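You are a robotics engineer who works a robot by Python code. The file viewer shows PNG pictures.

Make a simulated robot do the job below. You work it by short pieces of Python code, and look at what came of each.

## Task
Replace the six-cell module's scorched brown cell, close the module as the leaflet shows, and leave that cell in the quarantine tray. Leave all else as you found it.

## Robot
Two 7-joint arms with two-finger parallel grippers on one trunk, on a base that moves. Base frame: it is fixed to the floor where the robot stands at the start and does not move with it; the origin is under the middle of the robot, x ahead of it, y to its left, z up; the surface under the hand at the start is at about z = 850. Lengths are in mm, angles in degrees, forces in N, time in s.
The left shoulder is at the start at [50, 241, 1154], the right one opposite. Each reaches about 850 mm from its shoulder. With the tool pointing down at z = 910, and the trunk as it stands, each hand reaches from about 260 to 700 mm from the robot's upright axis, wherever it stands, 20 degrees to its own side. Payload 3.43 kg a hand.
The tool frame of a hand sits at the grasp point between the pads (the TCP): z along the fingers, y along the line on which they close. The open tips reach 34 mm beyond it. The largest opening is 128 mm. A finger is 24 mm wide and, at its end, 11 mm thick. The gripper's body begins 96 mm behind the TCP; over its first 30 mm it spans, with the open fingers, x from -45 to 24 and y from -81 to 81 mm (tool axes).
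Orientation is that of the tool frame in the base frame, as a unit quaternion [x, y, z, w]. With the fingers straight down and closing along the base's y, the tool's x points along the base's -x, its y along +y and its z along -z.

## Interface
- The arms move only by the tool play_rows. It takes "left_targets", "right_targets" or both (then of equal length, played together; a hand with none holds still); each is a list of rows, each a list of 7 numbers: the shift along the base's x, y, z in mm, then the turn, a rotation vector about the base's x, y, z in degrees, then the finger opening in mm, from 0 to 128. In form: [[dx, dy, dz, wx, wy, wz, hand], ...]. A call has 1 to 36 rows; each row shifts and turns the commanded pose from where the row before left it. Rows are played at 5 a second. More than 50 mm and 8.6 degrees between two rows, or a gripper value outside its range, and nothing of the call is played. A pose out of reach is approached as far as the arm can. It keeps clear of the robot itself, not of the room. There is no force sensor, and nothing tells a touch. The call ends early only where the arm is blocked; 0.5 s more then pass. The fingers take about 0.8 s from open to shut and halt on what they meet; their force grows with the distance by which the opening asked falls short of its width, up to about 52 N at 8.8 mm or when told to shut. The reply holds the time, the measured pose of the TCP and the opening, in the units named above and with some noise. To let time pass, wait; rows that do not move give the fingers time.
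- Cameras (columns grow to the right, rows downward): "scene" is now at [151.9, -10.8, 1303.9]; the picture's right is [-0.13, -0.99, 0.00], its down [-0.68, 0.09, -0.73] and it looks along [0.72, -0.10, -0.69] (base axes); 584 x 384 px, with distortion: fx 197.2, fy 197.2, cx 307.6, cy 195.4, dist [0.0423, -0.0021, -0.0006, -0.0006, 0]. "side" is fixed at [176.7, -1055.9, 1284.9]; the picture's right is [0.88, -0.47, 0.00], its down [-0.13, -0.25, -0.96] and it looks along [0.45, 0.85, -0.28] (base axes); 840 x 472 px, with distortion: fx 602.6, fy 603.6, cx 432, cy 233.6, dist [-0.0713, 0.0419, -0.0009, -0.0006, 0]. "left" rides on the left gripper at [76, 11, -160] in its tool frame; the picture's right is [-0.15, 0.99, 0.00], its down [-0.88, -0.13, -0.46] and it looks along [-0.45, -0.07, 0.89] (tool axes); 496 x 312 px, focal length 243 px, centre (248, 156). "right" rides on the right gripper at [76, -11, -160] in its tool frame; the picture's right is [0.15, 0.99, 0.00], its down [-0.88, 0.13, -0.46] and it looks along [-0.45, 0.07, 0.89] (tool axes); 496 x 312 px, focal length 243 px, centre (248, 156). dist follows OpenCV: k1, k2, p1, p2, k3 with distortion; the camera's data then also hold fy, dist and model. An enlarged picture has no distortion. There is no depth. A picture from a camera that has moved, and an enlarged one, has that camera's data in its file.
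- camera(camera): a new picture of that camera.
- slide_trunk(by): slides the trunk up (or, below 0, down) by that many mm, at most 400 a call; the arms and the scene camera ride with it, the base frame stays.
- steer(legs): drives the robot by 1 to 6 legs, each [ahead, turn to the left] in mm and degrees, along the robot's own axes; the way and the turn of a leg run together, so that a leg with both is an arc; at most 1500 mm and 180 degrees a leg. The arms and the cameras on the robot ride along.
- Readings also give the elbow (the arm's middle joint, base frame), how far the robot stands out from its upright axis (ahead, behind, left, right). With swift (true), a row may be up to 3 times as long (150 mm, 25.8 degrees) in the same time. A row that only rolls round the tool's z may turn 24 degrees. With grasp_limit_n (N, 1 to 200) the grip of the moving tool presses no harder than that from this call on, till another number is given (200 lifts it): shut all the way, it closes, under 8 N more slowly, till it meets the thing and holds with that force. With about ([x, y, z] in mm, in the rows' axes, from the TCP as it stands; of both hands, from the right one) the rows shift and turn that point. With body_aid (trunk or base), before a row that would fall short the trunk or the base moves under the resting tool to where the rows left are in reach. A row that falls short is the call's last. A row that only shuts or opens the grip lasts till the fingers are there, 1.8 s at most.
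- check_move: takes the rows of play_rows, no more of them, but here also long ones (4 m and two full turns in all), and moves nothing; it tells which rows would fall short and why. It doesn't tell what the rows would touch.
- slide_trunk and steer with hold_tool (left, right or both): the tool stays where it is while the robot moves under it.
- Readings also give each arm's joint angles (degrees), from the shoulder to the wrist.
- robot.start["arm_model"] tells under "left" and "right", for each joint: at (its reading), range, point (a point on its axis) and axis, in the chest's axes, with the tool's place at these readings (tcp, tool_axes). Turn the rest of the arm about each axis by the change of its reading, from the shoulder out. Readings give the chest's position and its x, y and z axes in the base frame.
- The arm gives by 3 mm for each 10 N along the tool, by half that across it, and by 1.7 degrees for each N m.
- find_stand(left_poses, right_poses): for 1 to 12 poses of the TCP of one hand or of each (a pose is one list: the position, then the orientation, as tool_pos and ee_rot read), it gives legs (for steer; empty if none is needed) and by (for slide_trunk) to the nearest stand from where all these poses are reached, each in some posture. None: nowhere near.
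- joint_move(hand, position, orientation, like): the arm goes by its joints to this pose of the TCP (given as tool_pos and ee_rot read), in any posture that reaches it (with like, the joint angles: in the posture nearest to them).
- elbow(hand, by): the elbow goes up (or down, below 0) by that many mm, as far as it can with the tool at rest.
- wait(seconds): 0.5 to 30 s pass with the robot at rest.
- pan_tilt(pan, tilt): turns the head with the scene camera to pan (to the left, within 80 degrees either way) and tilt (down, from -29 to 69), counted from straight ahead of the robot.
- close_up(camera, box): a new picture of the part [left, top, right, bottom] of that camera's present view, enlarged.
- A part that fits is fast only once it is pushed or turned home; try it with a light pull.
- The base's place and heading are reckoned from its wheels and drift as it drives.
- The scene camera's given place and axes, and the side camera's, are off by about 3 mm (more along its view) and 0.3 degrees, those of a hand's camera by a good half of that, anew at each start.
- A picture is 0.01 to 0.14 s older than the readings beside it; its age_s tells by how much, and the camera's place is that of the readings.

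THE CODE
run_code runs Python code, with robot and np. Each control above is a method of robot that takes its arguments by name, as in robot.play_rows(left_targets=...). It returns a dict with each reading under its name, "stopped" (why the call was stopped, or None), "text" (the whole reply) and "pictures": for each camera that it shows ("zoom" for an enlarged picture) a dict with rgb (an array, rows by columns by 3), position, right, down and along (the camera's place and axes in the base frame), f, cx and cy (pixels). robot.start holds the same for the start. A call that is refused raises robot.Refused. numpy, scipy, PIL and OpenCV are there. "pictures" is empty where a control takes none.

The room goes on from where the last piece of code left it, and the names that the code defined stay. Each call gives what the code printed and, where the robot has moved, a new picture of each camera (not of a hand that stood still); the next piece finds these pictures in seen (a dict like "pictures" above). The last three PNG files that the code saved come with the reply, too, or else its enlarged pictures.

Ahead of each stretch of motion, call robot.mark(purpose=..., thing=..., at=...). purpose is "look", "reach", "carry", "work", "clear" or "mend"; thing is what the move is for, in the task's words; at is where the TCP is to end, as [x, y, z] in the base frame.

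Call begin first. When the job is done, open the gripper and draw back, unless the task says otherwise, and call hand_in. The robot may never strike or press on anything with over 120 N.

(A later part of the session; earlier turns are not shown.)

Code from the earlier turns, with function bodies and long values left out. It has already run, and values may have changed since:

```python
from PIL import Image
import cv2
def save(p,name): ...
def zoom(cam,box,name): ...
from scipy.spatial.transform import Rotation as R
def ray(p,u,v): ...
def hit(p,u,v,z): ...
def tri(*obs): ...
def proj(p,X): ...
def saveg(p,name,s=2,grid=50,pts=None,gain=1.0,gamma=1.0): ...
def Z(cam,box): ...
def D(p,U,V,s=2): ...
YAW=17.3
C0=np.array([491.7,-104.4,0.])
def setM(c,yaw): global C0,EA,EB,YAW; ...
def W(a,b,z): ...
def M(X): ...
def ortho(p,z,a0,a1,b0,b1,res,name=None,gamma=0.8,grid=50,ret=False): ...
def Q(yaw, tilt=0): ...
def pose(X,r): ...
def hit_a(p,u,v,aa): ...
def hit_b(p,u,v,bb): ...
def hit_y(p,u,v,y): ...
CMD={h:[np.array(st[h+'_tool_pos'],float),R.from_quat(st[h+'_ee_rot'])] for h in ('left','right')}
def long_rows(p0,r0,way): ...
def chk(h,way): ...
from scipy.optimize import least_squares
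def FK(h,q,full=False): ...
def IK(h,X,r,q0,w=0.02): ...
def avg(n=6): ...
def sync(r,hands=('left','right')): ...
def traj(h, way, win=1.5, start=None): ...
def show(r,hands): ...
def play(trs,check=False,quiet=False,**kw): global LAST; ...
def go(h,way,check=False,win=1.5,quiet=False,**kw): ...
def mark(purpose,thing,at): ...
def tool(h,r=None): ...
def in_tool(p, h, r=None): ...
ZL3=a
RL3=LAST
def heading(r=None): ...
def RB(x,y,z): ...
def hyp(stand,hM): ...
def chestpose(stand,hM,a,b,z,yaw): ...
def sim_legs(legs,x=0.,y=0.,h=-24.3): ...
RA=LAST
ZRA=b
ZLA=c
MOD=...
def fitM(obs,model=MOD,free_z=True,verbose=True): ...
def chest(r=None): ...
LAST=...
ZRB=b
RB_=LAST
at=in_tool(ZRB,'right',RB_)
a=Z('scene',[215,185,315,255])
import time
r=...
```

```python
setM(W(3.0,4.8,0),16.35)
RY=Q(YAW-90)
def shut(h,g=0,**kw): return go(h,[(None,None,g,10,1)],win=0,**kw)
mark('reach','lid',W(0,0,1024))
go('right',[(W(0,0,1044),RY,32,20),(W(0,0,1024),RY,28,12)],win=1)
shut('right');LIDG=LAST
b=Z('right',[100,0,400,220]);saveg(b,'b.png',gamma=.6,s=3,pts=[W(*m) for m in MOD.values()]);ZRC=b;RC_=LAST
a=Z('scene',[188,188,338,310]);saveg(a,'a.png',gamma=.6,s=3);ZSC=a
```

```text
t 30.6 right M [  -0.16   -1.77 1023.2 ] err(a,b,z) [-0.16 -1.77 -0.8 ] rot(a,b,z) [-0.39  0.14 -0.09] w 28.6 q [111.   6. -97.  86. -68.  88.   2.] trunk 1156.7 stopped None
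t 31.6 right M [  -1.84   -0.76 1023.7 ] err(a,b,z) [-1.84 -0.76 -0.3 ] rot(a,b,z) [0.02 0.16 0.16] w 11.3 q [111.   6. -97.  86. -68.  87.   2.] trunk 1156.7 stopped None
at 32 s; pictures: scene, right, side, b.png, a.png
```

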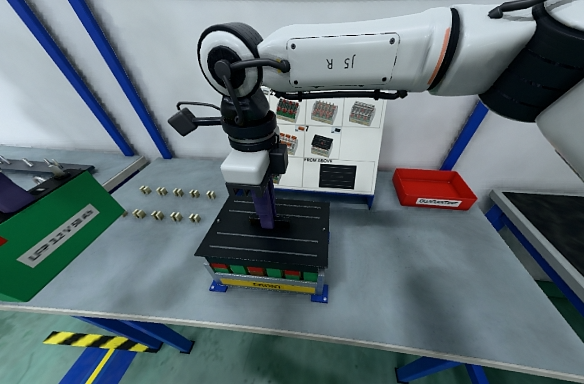

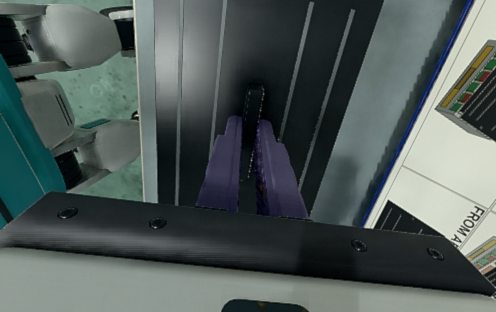

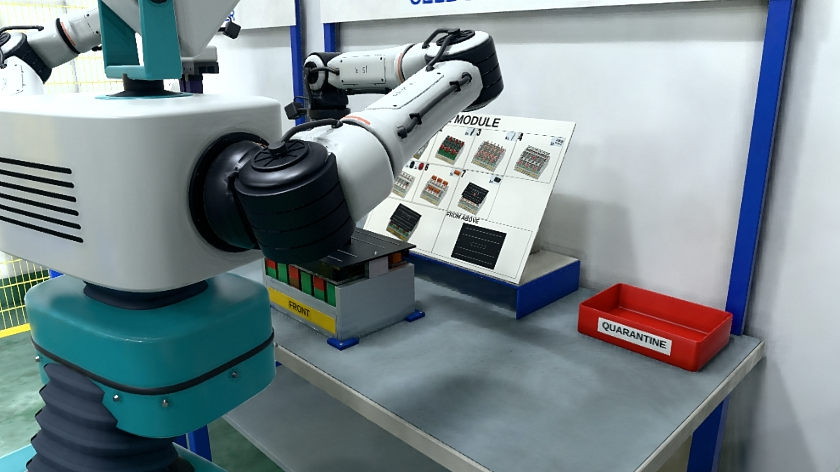

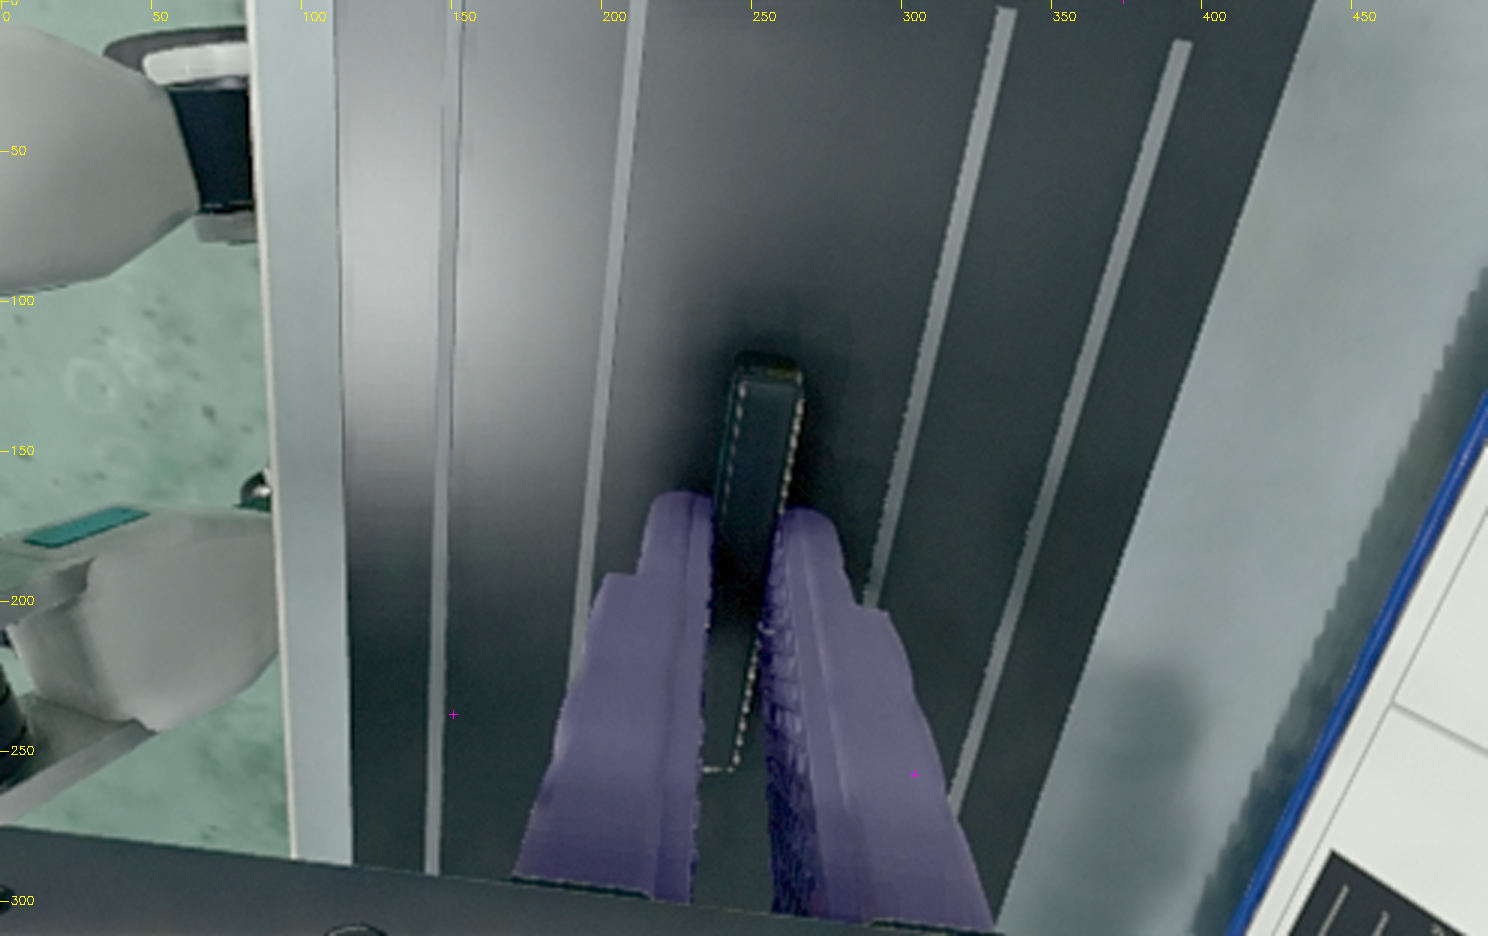

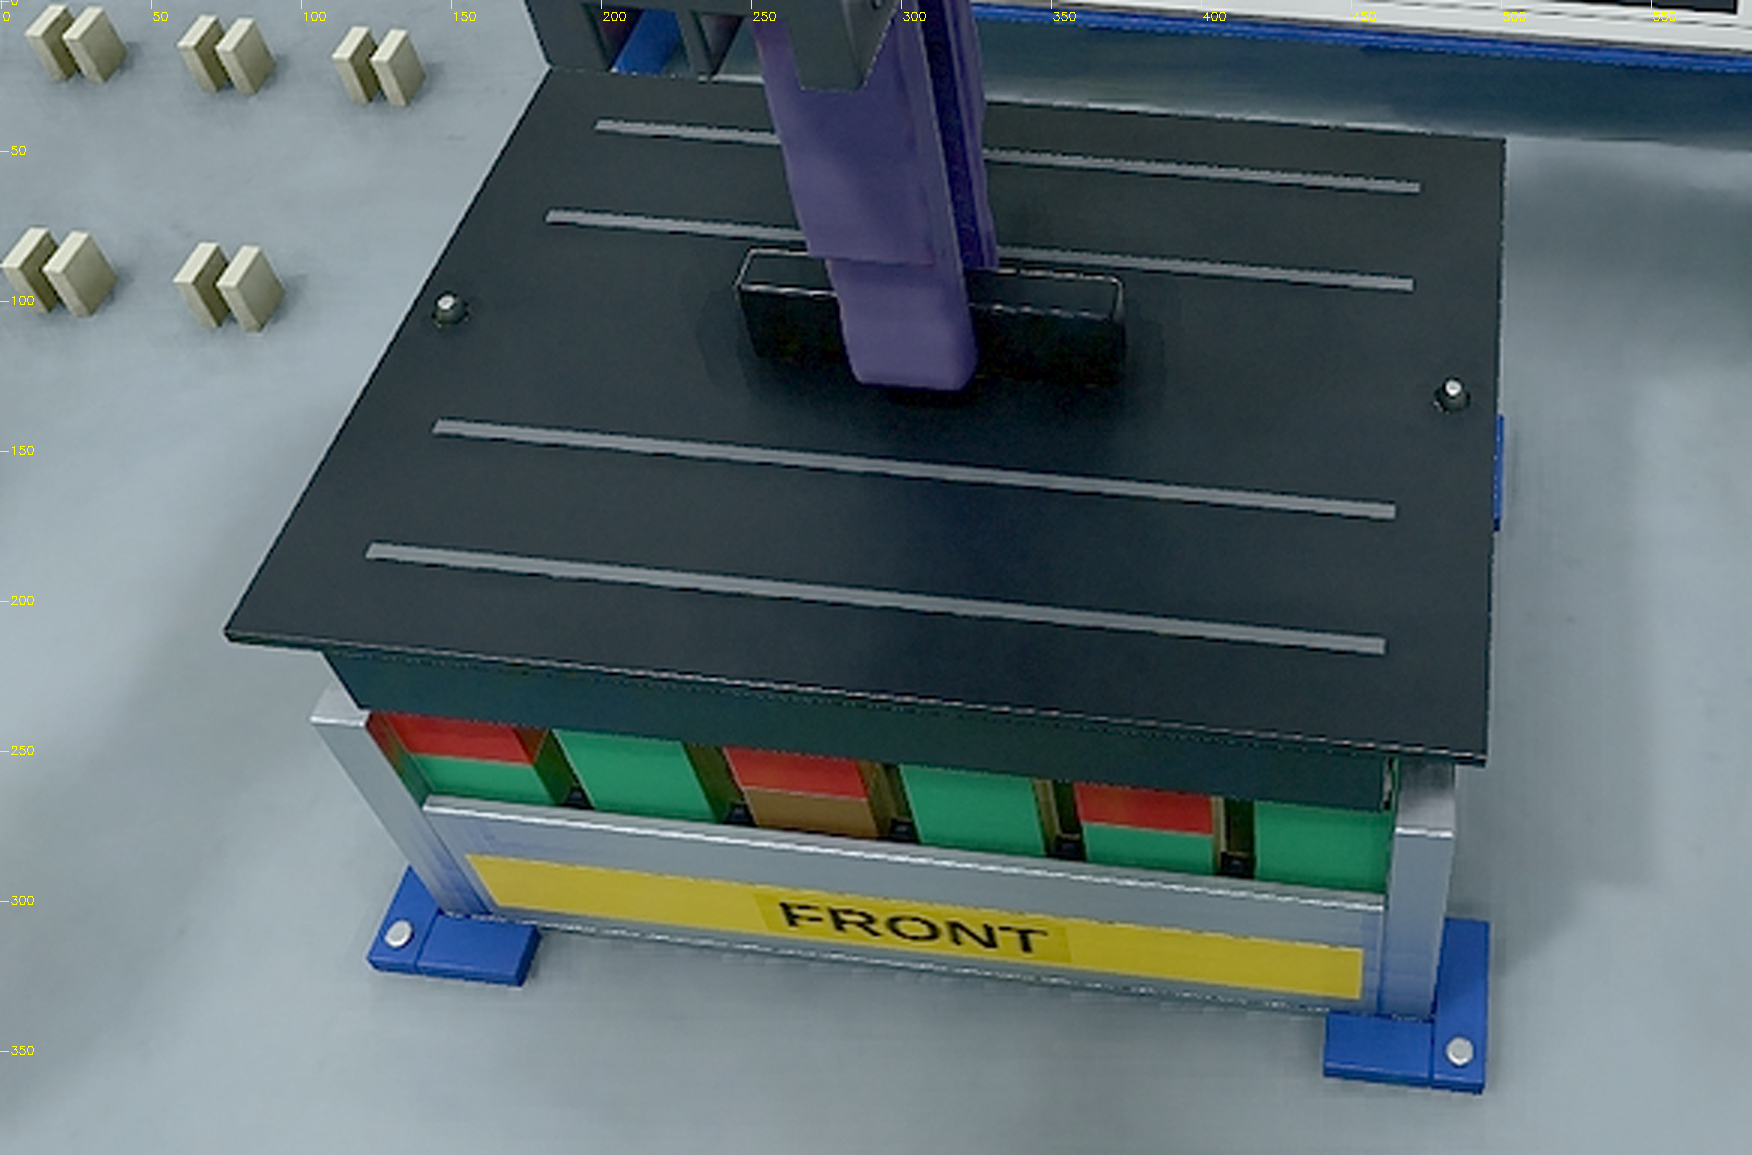

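```python
mark('carry','lid',W(115,-440,920))
go('right',[(W(-0.5,0,1040),RY,0,6),(W(-0.5,0,1070),RY,0,18)],win=1)
a=Z('scene',[188,168,338,300]);saveg(a,'a.png',gamma=.6,s=2);
b=Z('side',[250,190,440,350]);saveg(b,'b.png',gamma=.6,s=2);
```

```text
t 33.2 right M [   0.51   -0.2  1070.  ] err(a,b,z) [ 1.01 -0.2   0.  ] rot(a,b,z) [0.09 0.07 0.07] w 11.3 q [115.   6. -93.  83. -65.  92.   0.] trunk 1156.7 stopped None
at 33 s; pictures: scene, right, side, a.png, b.png
```

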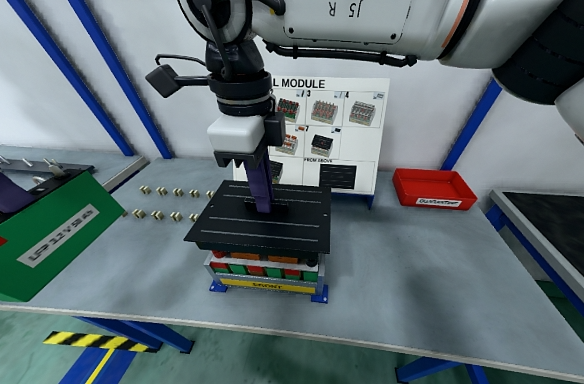

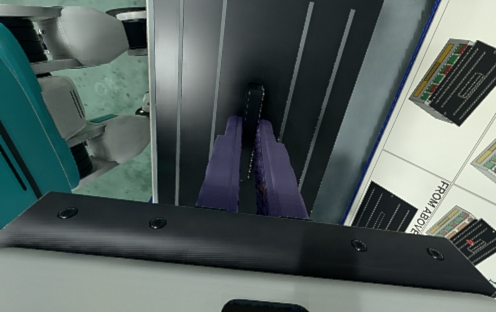

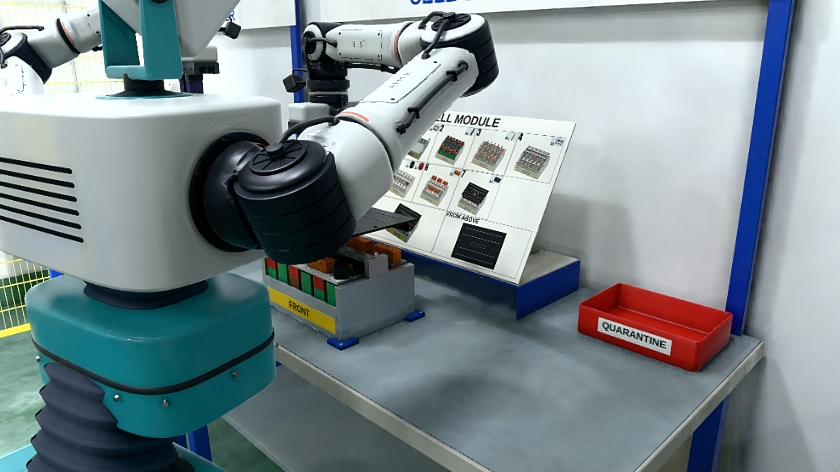

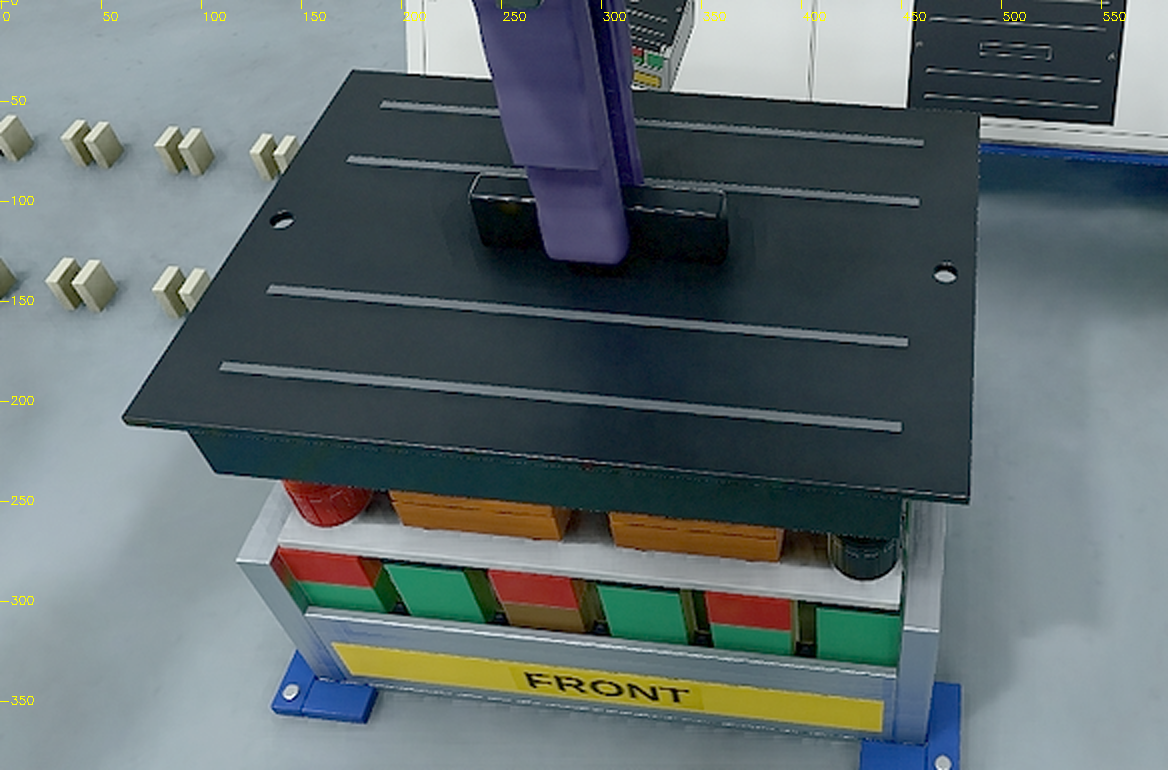

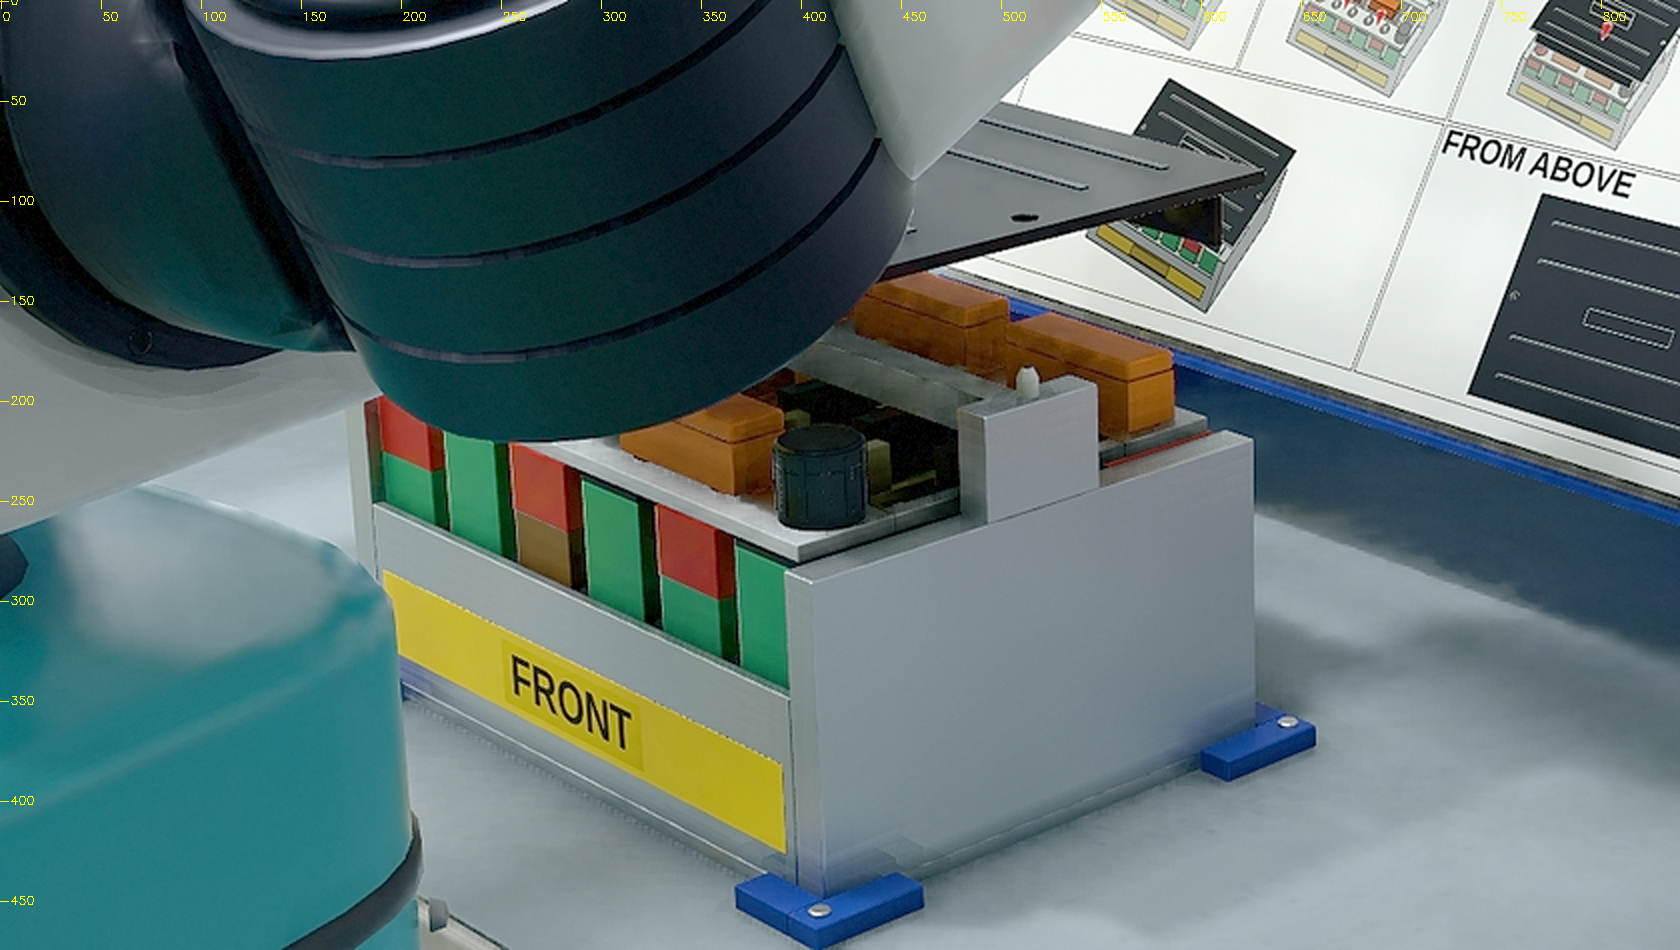

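```python
LIDP=W(112,-430,916.5)
way=[(W(55,-255,1068),RY,0,45),(W(112,-430,975),RY,0,45),(W(112,-430,930),RY,0,25),(LIDP,RY,0,6)]
go('right',way,check=True)
mark('carry','lid',LIDP)
go('right',way)
b=Z('side',[430,250,760,440]);saveg(b,'b.png',gamma=.8,s=2);
a=Z('scene',[195,190,335,305]);saveg(a,'a.png',gamma=.6,s=3);ZS_open=a
```

```text
16 rows; every row is in reach
t 36.6 right M [ 112.18 -429.49  918.1 ] err(a,b,z) [0.18 0.51 1.6 ] rot(a,b,z) [0.25 0.05 0.07] w 11.3 q [ 104.   74. -106.  102.  -87.   86.  -49.] trunk 1153.7 stopped None
at 37 s; pictures: scene, right, side, b.png, a.png
```

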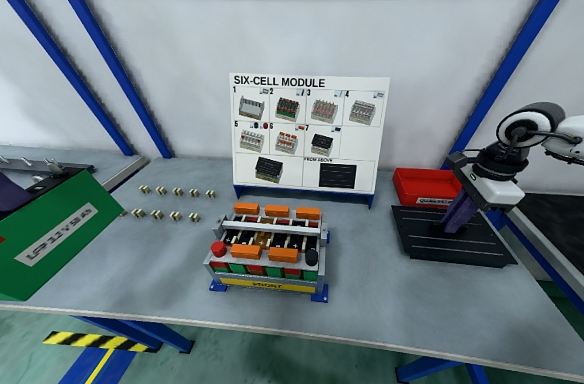

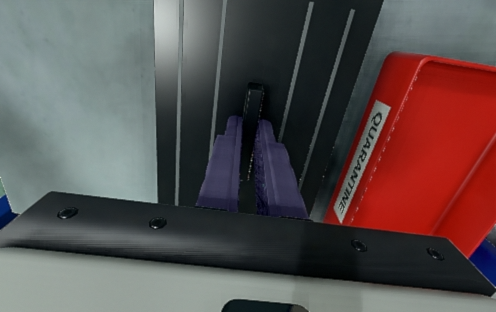

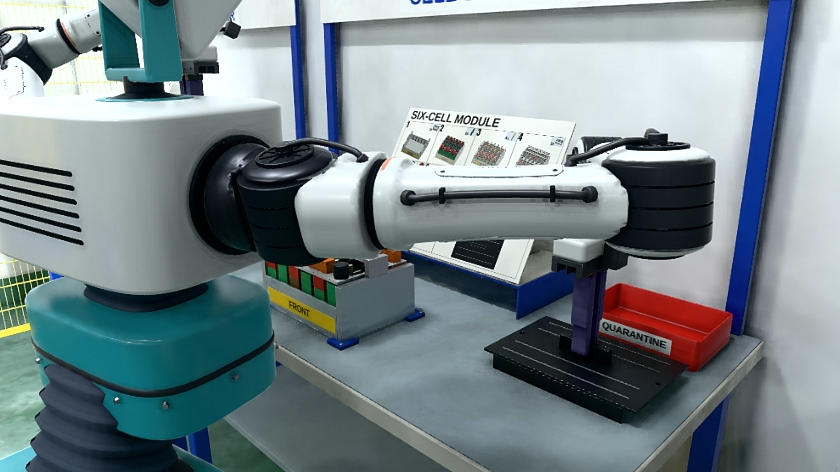

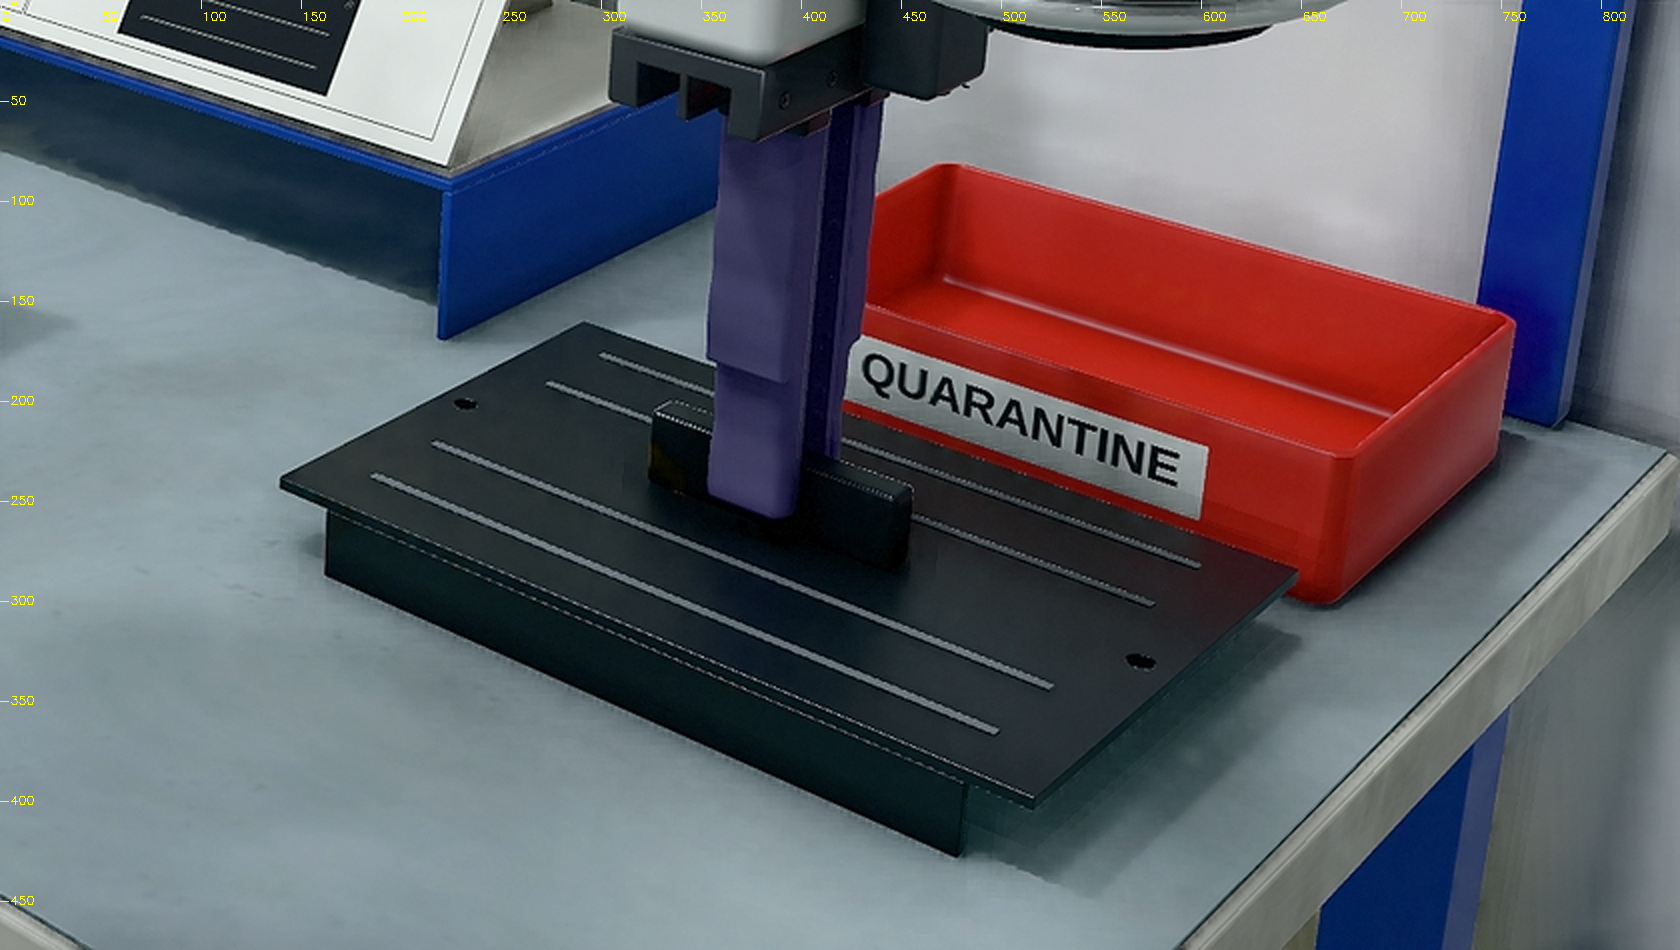

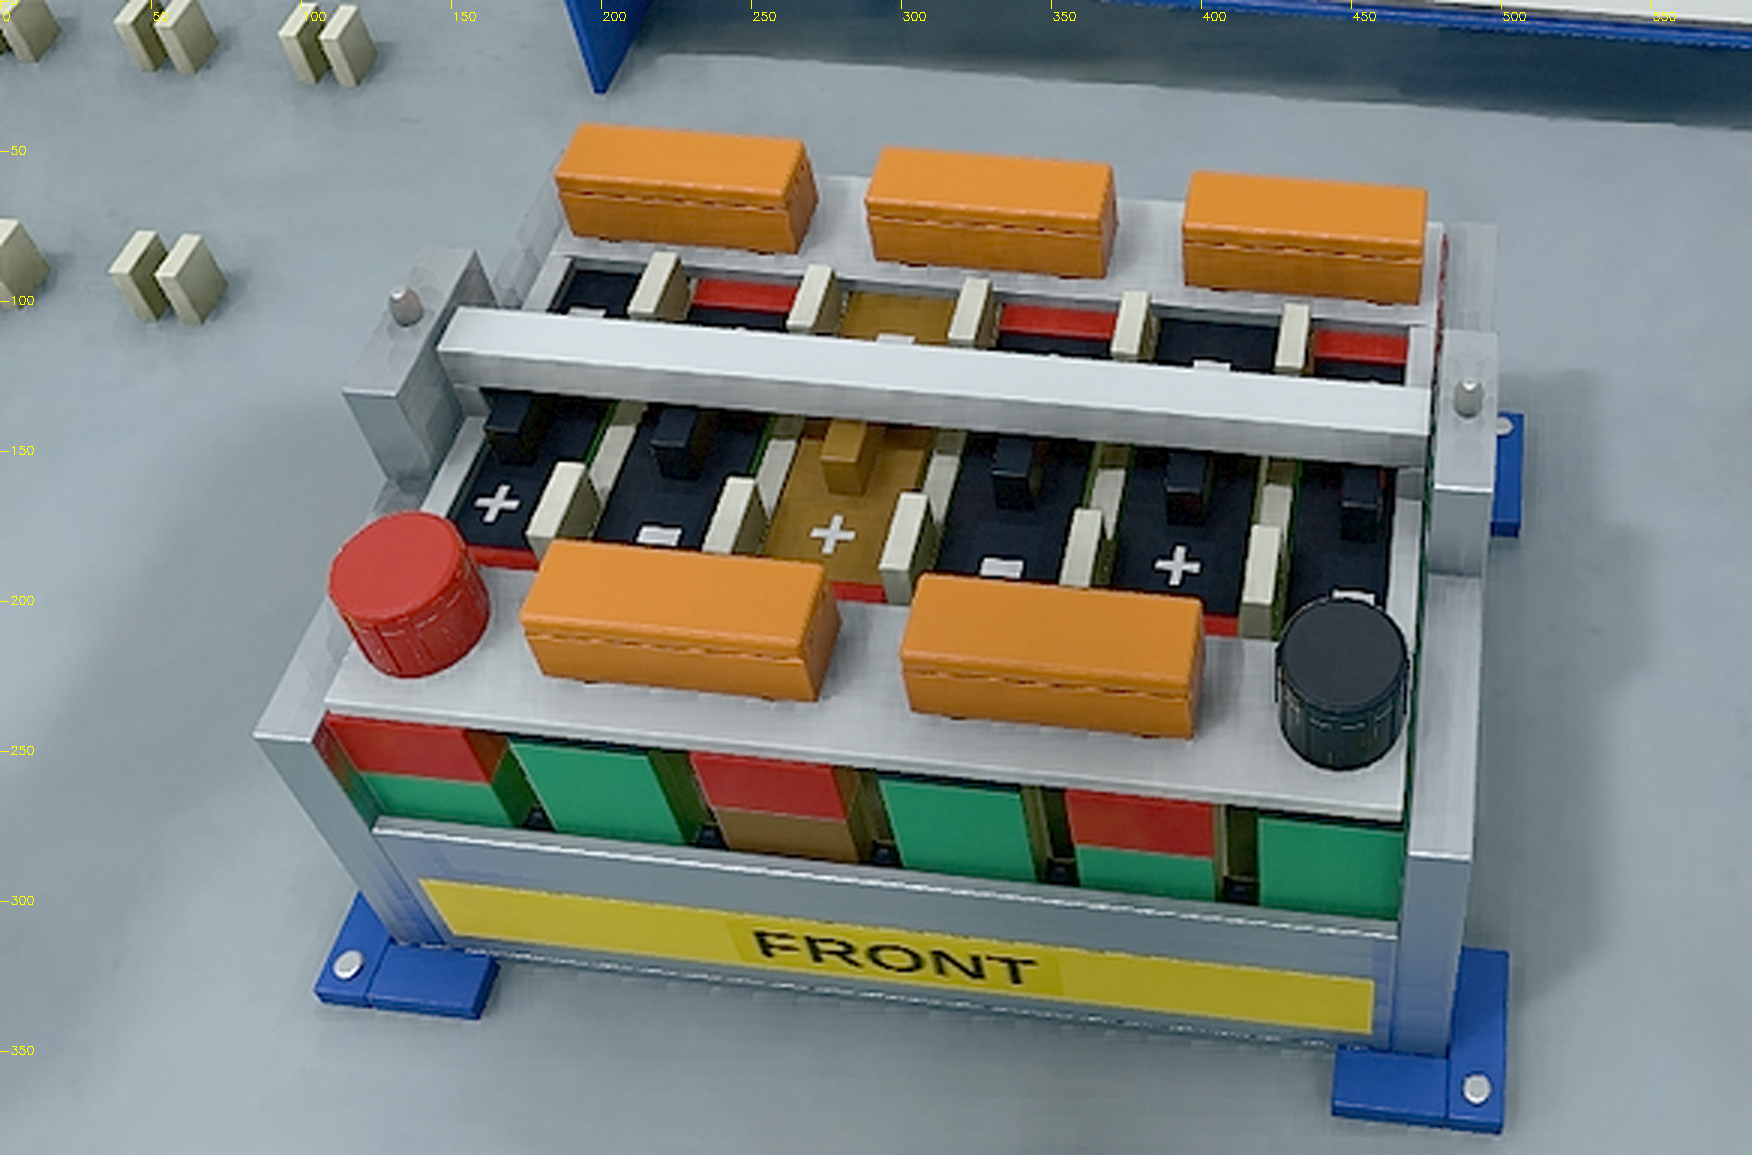

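```python
LIDP_meas=LAST
def shifted(p,dv):
    q=dict(p);q['position']=np.array(p['position'],float)+dv;return q
def register(p,obs,sc,model=MOD,rot=True):
    # correct a picture's camera pose so that module points (M frame) fall on the given pixels
    def mk(v):
        q=dict(p);Rr=R.from_rotvec(np.radians(v[3:]))
        q['position']=np.array(p['position'],float)+v[:3]
        for k in('right','down','along'): q[k]=Rr.apply(np.array(p[k],float))
        return q
    def f(v):
        q=mk(v);res=[]
        for k,(U,V) in obs.items():
            X=W(*(model[k] if isinstance(k,str) else k));o,d=ray(*D(q,U,V,sc));w=X-o;res+=list((w-d*(w@d))/0.3)
        return np.r_[res,v[:3]/4,v[3:]/(0.35 if rot else 1e-3)]
    s=least_squares(f,np.zeros(6));print('reg',s.x,'res',np.linalg.norm(s.fun[:-6].reshape(-1,3),axis=1)*.3);return mk(s.x)
So=register(ZS_open,{'pinL':(401,291),'pinR':(1469,385),'scrFL':(347,964),'scrFR':(1477,1088),'scrBR':(1503,426)},3)
def h3(p,u,v,z,s=3): return M(hit(*D(p,u,v,s),z))
for z in (974,976,978):
    print(z,'front links',[h3(So,u,v,z)[:2] for u,v in [(520,617),(806,640),(826,562),(553,540),(902,647),(1198,672),(1203,598),(919,574)]])
    print('   back links',[h3(So,u,v,z)[:2] for u,v in [(555,178),(785,194),(805,140),(578,123),(866,200),(1102,219),(1113,164),(881,147),(1184,224),(1422,243),(1427,189),(1191,171)]])
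    print('   caps',h3(So,397,566,z),h3(So,1343,653,z))
print('plate top',[h3(So,u,v,955)[:2] for u,v in [(326,700),(1402,806),(1440,224)]])
sd=Z('side',[310,240,420,300]);saveg(sd,'b.png',gamma=.6,s=2)
a=Z('scene',[245,215,300,265]);saveg(a,'a.png',gamma=.6,s=3)
```

```text
reg [ 1.88  7.43  0.55 -0.23 -0.13  0.03] res [0.58 0.26 0.62 0.12 0.37]
974 front links [array([-62.48,  62.29]), array([-61.47,   8.47]), array([-45.03,   9.36]), array([-45.89,  62.41]), array([-60.98,  -9.36]), array([-60.19, -63.85]), array([-45.05, -62.63]), array([-45.69,  -8.75])]
   back links [array([45.48, 97.3 ]), array([46.32, 44.51]), array([63.23, 44.84]), array([62.88, 98.53]), array([46.5 , 26.06]), array([ 46.59, -27.2 ]), array([ 63.41, -26.73]), array([62.94, 26.94]), array([ 47.09, -45.43]), array([ 47.22, -97.97]), array([ 63.42, -98.11]), array([ 63.16, -44.65])]
   caps [-54.53  89.49 974.  ] [-53.59 -89.63 974.  ]
976 front links [array([-63.59,  61.31]), array([-62.58,   7.81]), array([-46.24,   8.69]), array([-47.09,  61.43]), array([-62.1 ,  -9.91]), array([-61.31, -64.07]), array([-46.26, -62.86]), array([-46.9 ,  -9.31])]
   back links [array([43.72, 96.11]), array([44.55, 43.63]), array([61.36, 43.96]), array([61.02, 97.32]), array([44.74, 25.3 ]), array([ 44.82, -27.64]), array([ 61.54, -27.18]), array([61.07, 26.17]), array([ 45.32, -45.76]), array([ 45.45, -97.98]), array([ 61.55, -98.13]), array([ 61.3 , -44.99])]
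   caps [-55.68  88.34 976.  ] [-54.75 -89.69 976.  ]
978 front links [array([-64.7 ,  60.32]), array([-63.69,   7.15]), array([-47.45,   8.03]), array([-48.3 ,  60.44]), array([-63.21, -10.46]), array([-62.43, -64.29]), array([-47.47, -63.09]), array([-48.11,  -9.86])]
   back links [array([41.96, 94.91]), array([42.79, 42.75]), array([59.5 , 43.08]), array([59.15, 96.12]), array([42.97, 24.53]), array([ 43.06, -28.09]), array([ 59.67, -27.62]), array([59.21, 25.4 ]), array([ 43.55, -46.09]), array([ 43.68, -98.  ]), array([ 59.68, -98.14]), array([ 59.43, -45.33])]
   caps [-56.84  87.19 978.  ] [-55.91 -89.76 978.  ]
plate top [array([-72.89, 101.22]), array([ -72.14, -102.43]), array([  70.37, -101.66])]
at 37 s; pictures: b.png, a.png
```

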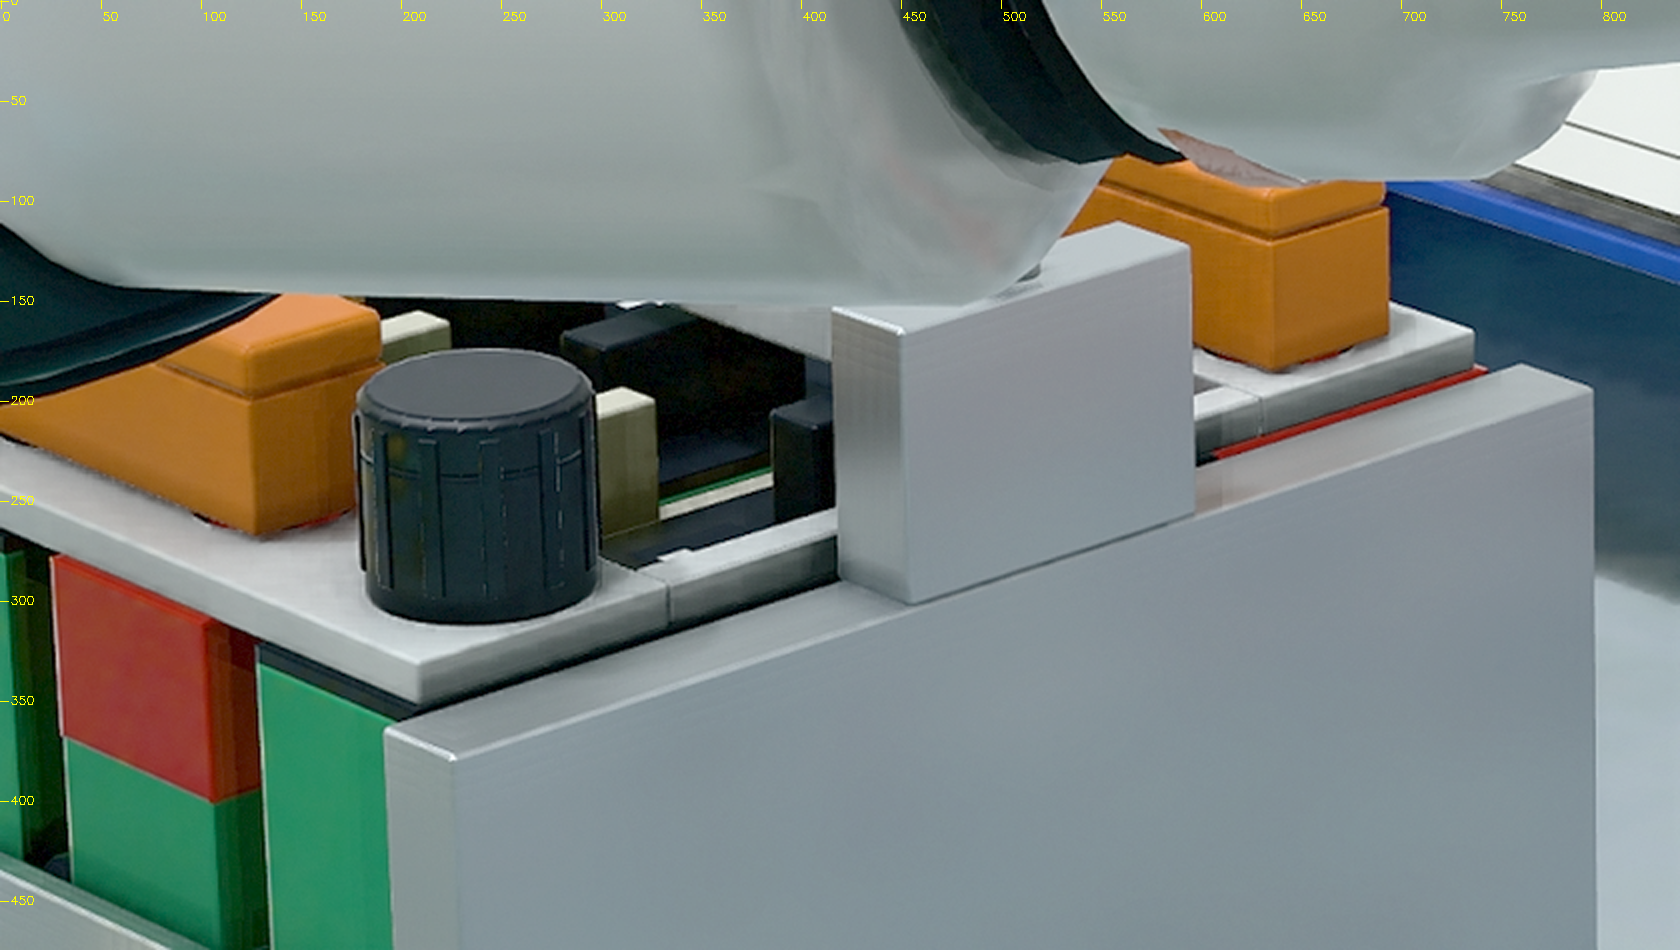

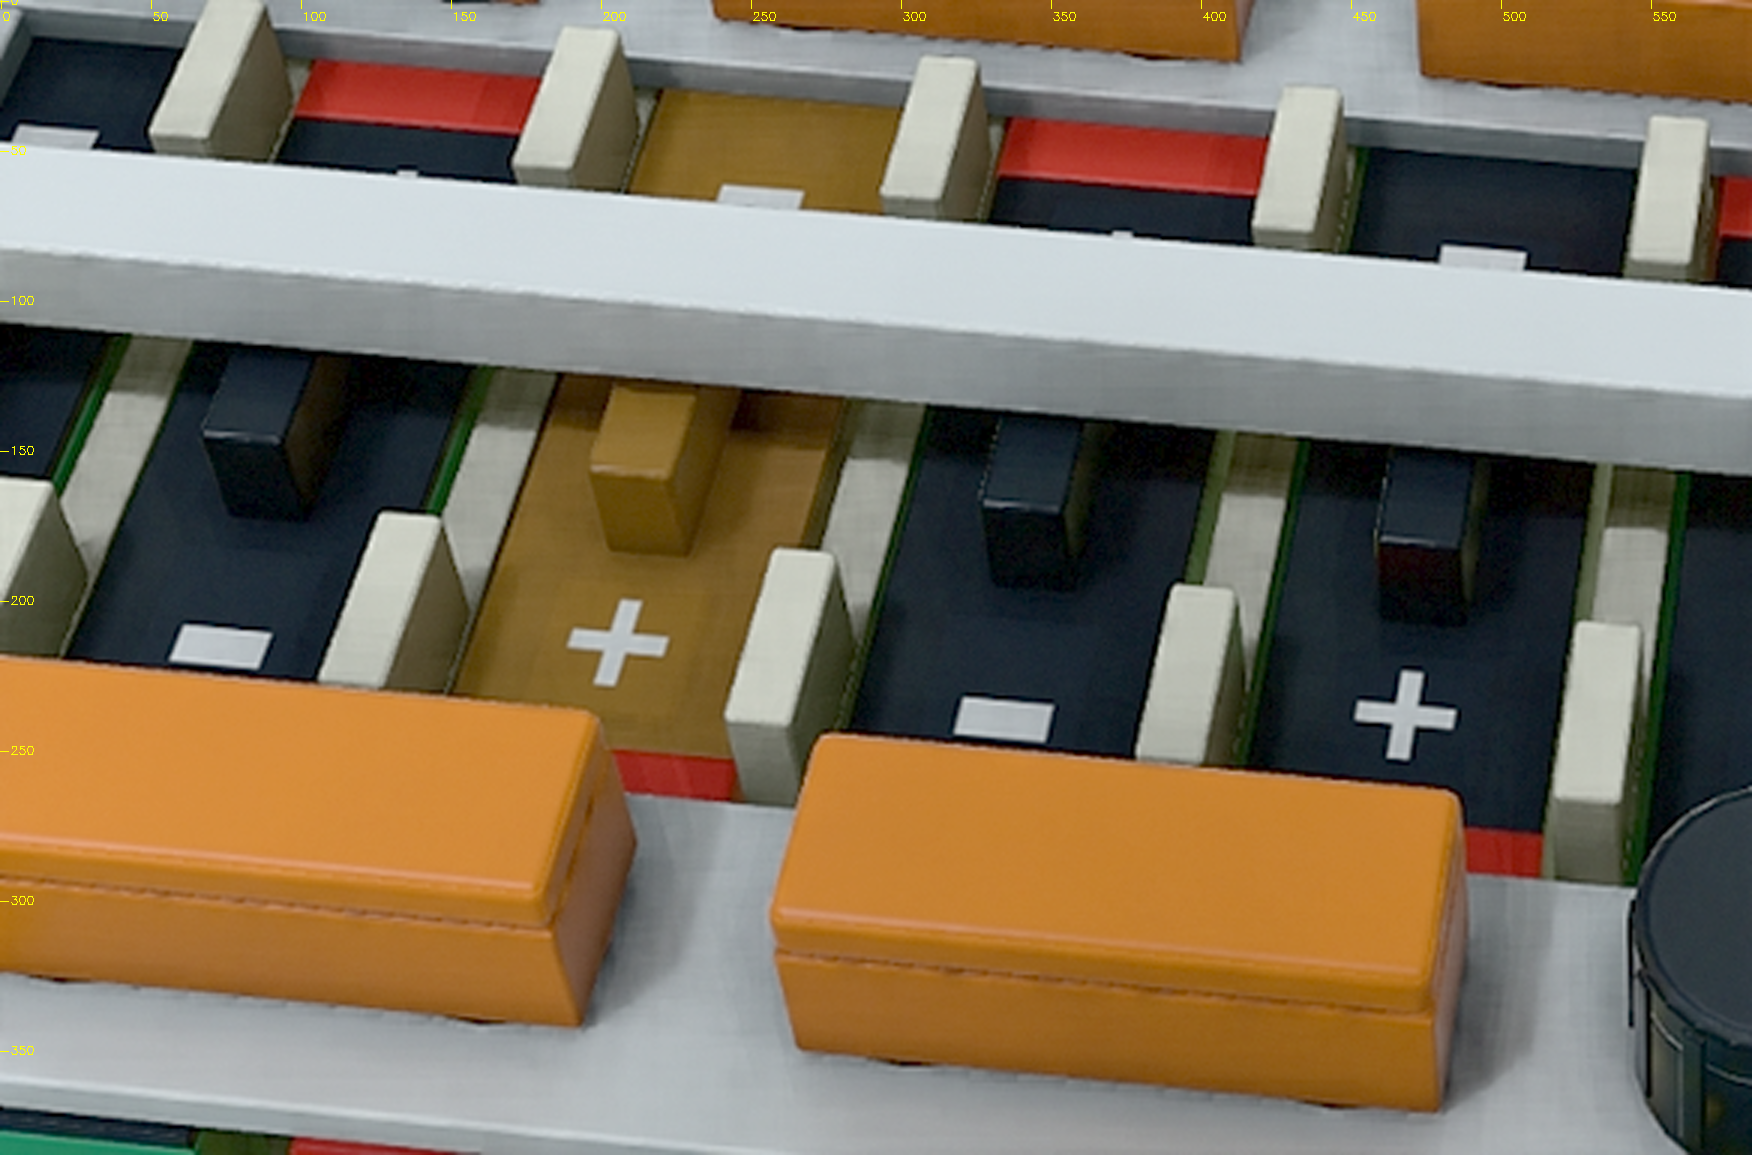

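```python
def side2M(p):
    # side picture (true start frame) -> present drifted frame, through the module
    Rr=R.from_euler('z',YAW-17.3,degrees=True);q=dict(p)
    q['position']=C0+Rr.apply(np.array(p['position'],float)-np.array([491.7,-104.4,0]))
    for k in('right','down','along'): q[k]=Rr.apply(np.array(p[k],float))
    return q
S2=side2M(sd)
def hb(p,u,v,bb,s=2): return M(hit_b(*D(p,u,v,s),bb))
def ha(p,u,v,aa,s=2): return M(hit_a(*D(p,u,v,s),aa))
print('wall top FR',hb(S2,455,763,-114.6),'BR',hb(S2,1592,390,-114.6),'post top',hb(S2,905,333,-114.6),hb(S2,1190,243,-114.6))
print('plate top FR',hb(S2,420,660,-102),'bottom',hb(S2,420,705,-102),'BR',hb(S2,1474,328,-102),'strip inner',hb(S2,668,582,-102))
print('cap top',hb(S2,476,383,-89),'cap bottom centre',hb(S2,482,585,-89))
print('link top FR',hb(S2,247,350,-63),'link bottom FR',hb(S2,258,537,-63))
print('sep tab top BR',hb(S2,657,400,-74),'bottom',hb(S2,660,520,-74))
print('cell tab top FR',hb(S2,802,425,-93))
for z in (961,963,965): print(z,'sep tabs',[h3(So,u,v,z)[:2] for u,v in [(1243,603),(1272,605),(1279,526),(1252,525),(882,567),(909,569),(928,494),(902,492),(948,338),(974,339),(991,279),(967,278)]])
for z in (975,977): print(z,'bar',[h3(So,u,v,z)[:2] for u,v in [(439,350),(1427,435),(1429,389),(461,308)]])
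```

```text
wall top FR [ -79.22 -114.6   946.97] BR [  76.7 -114.6  947.5] post top [ -20.39 -114.6   977.84] [  18.45 -114.6   978.43]
plate top FR [ -73.84 -102.    953.03] bottom [ -74.1  -102.    948.26] BR [  70.61 -102.    953.2 ] strip inner [ -42.41 -102.    953.06]
cap top [-55.96 -89.   974.89] cap bottom centre [-56.36 -89.   952.99]
link top FR [-65.8  -63.   974.53] link bottom FR [-65.65 -63.   953.91]
sep tab top BR [-21.66 -74.   960.77] bottom [-21.88 -74.   947.27]
cell tab top FR [-17.22 -93.   961.6 ]
961 sep tabs [array([-37.43, -69.  ]), array([-37.27, -74.63]), array([-19.39, -73.98]), array([-19.74, -68.58]), array([-37.08,   2.45]), array([-36.95,  -2.93]), array([-19.49,  -2.47]), array([-19.59,   2.88]), array([20.25,  2.78]), array([20.58, -2.88]), array([37.66, -2.88]), array([37.37,  2.5 ])]
963 sep tabs [array([-38.64, -69.18]), array([-38.48, -74.78]), array([-20.71, -74.13]), array([-21.05, -68.77]), array([-38.29,   1.85]), array([-38.17,  -3.49]), array([-20.81,  -3.04]), array([-20.9 ,   2.27]), array([18.7 ,  2.18]), array([19.04, -3.45]), array([36.01, -3.45]), array([35.72,  1.9 ])]
965 sep tabs [array([-39.85, -69.36]), array([-39.69, -74.93]), array([-22.02, -74.28]), array([-22.36, -68.95]), array([-39.5 ,   1.25]), array([-39.38,  -4.06]), array([-22.12,  -3.61]), array([-22.21,   1.67]), array([17.15,  1.58]), array([17.49, -4.02]), array([34.36, -4.02]), array([34.07,  1.31])]
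975 bar [array([ -5.  , 102.33]), array([  -4.36, -102.04]), array([   7.06, -101.78]), array([  6.23, 102.36])]
977 bar [array([ -6.46, 101.1 ]), array([  -5.82, -102.03]), array([   5.52, -101.77]), array([  4.71, 101.13])]
at 37 s; pictures: none, as the robot has not moved
```

```python
def unit(v): v=np.array(v,float);return v/np.linalg.norm(v)
def mount(pos,along,right):
    al=unit(along);ri=np.array(right,float);ri=unit(ri-al*(ri@al));return dict(position=np.array(pos,float),along=al,right=ri,down=np.cross(al,ri))
MT={'right':mount([74.9,-10.85,-159.85],[-0.453,0.067,0.889],[0.147,0.989,0.001]),'left':mount([75.6,10.25,-160.4],[-0.452,-0.067,0.8895],[-0.146,0.989,0.0])}
def HP(h,box,pose=None):
    p=dict(Z(h,box));t,Rt=pose or CMD[h];m=MT[h];p['given']=np.array(p['position'])
    p['position']=t+Rt.apply(m['position'])
    for k in('right','down','along'): p[k]=Rt.apply(m[k])
    return p
PITCH=35.7;TA=54.3
def rect(a0,b0,da,db): return [(a0-da,b0-db),(a0-da,b0+db),(a0+da,b0+db),(a0+da,b0-db),(a0-da,b0-db)]
def circ(a0,b0,r): return [(a0+r*np.cos(t),b0+r*np.sin(t)) for t in np.linspace(0,2*np.pi,33)]
def orthov(p,z,a0,a1,b0,b1,res,name,shapes=(),gamma=.7,grid=10):
    im=ortho(p,z,a0,a1,b0,b1,res,None,gamma,0,True).copy();ov=im.copy()
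    for aa in np.arange(np.ceil(a0/grid)*grid,a1,grid):
        y=int(round((a1-aa)/res));cv2.line(im,(0,y),(12,y),(255,255,0),1);cv2.putText(im,'%g'%aa,(14,y+4),0,0.4,(255,255,0),1)
    for bb in np.arange(np.ceil(b0/grid)*grid,b1,grid):
        x=int(round((b1-bb)/res));cv2.line(im,(x,0),(x,12),(255,255,0),1);cv2.putText(im,'%g'%bb,(x-10,24),0,0.4,(255,255,0),1)
    for s in shapes:
        pts=np.array([[(b1-b)/res*16,(a1-a)/res*16] for a,b in s]).round().astype('int32');cv2.polylines(im,[pts],False,(0,255,255),1,cv2.LINE_AA,4)
    if name: Image.fromarray(im).save(name)
    return im
LINKS={'L1':(TA,-2*PITCH),'L2':(TA,0),'L3':(TA,2*PITCH),'L4':(-TA,-PITCH),'L5':(-TA,PITCH)}
CAPS={'red':(-TA,2.5*PITCH),'black':(-TA,-2.5*PITCH)}
PARK={'L1':(134,-255),'L2':(134,-185),'L3':(92,-255),'L4':(92,-185),'L5':(50,-255),'red':(50,-203),'black':(50,-166)}
SH=[rect(*v,9,27.5) for v in LINKS.values()]+[circ(*v,12) for v in CAPS.values()]+[rect(0,0,6,102)]
mark('clear','lid',W(112,-430,975))
go('right',[(LIDP+[0,0,1],None,32,10,1)],win=0,quiet=True)
mark('reach','link',W(*LINKS['L1'],998))
go('right',[(W(112,-430,965),RY,32,30),(W(75,-200,1040),RY,32,45),(W(*LINKS['L1'],1035),RY,32,40),(W(*LINKS['L1'],1022),RY,32,15)])
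p=HP('right',[100,0,400,220]);print('given',M(p['given']),'cmd',M(p['position']))
orthov(p,975,-75,85,-125,35,0.125,'a.png',SH);saveg(p,'b.png',s=2,gamma=.7)
```

```text
t 40.2 right M [  53.66  -70.19 1022.5 ] err(a,b,z) [-0.64  1.21  0.5 ] rot(a,b,z) [-0.07  0.09  0.16] w 32.0 q [109.  19. -96.  90. -72.  90.  -6.] trunk 1155.2 stopped None
given [  43.47    5.54 1180.7 ] cmd [  43.45    3.5  1181.85]
at 40 s; pictures: scene, right, side, a.png, b.png
```

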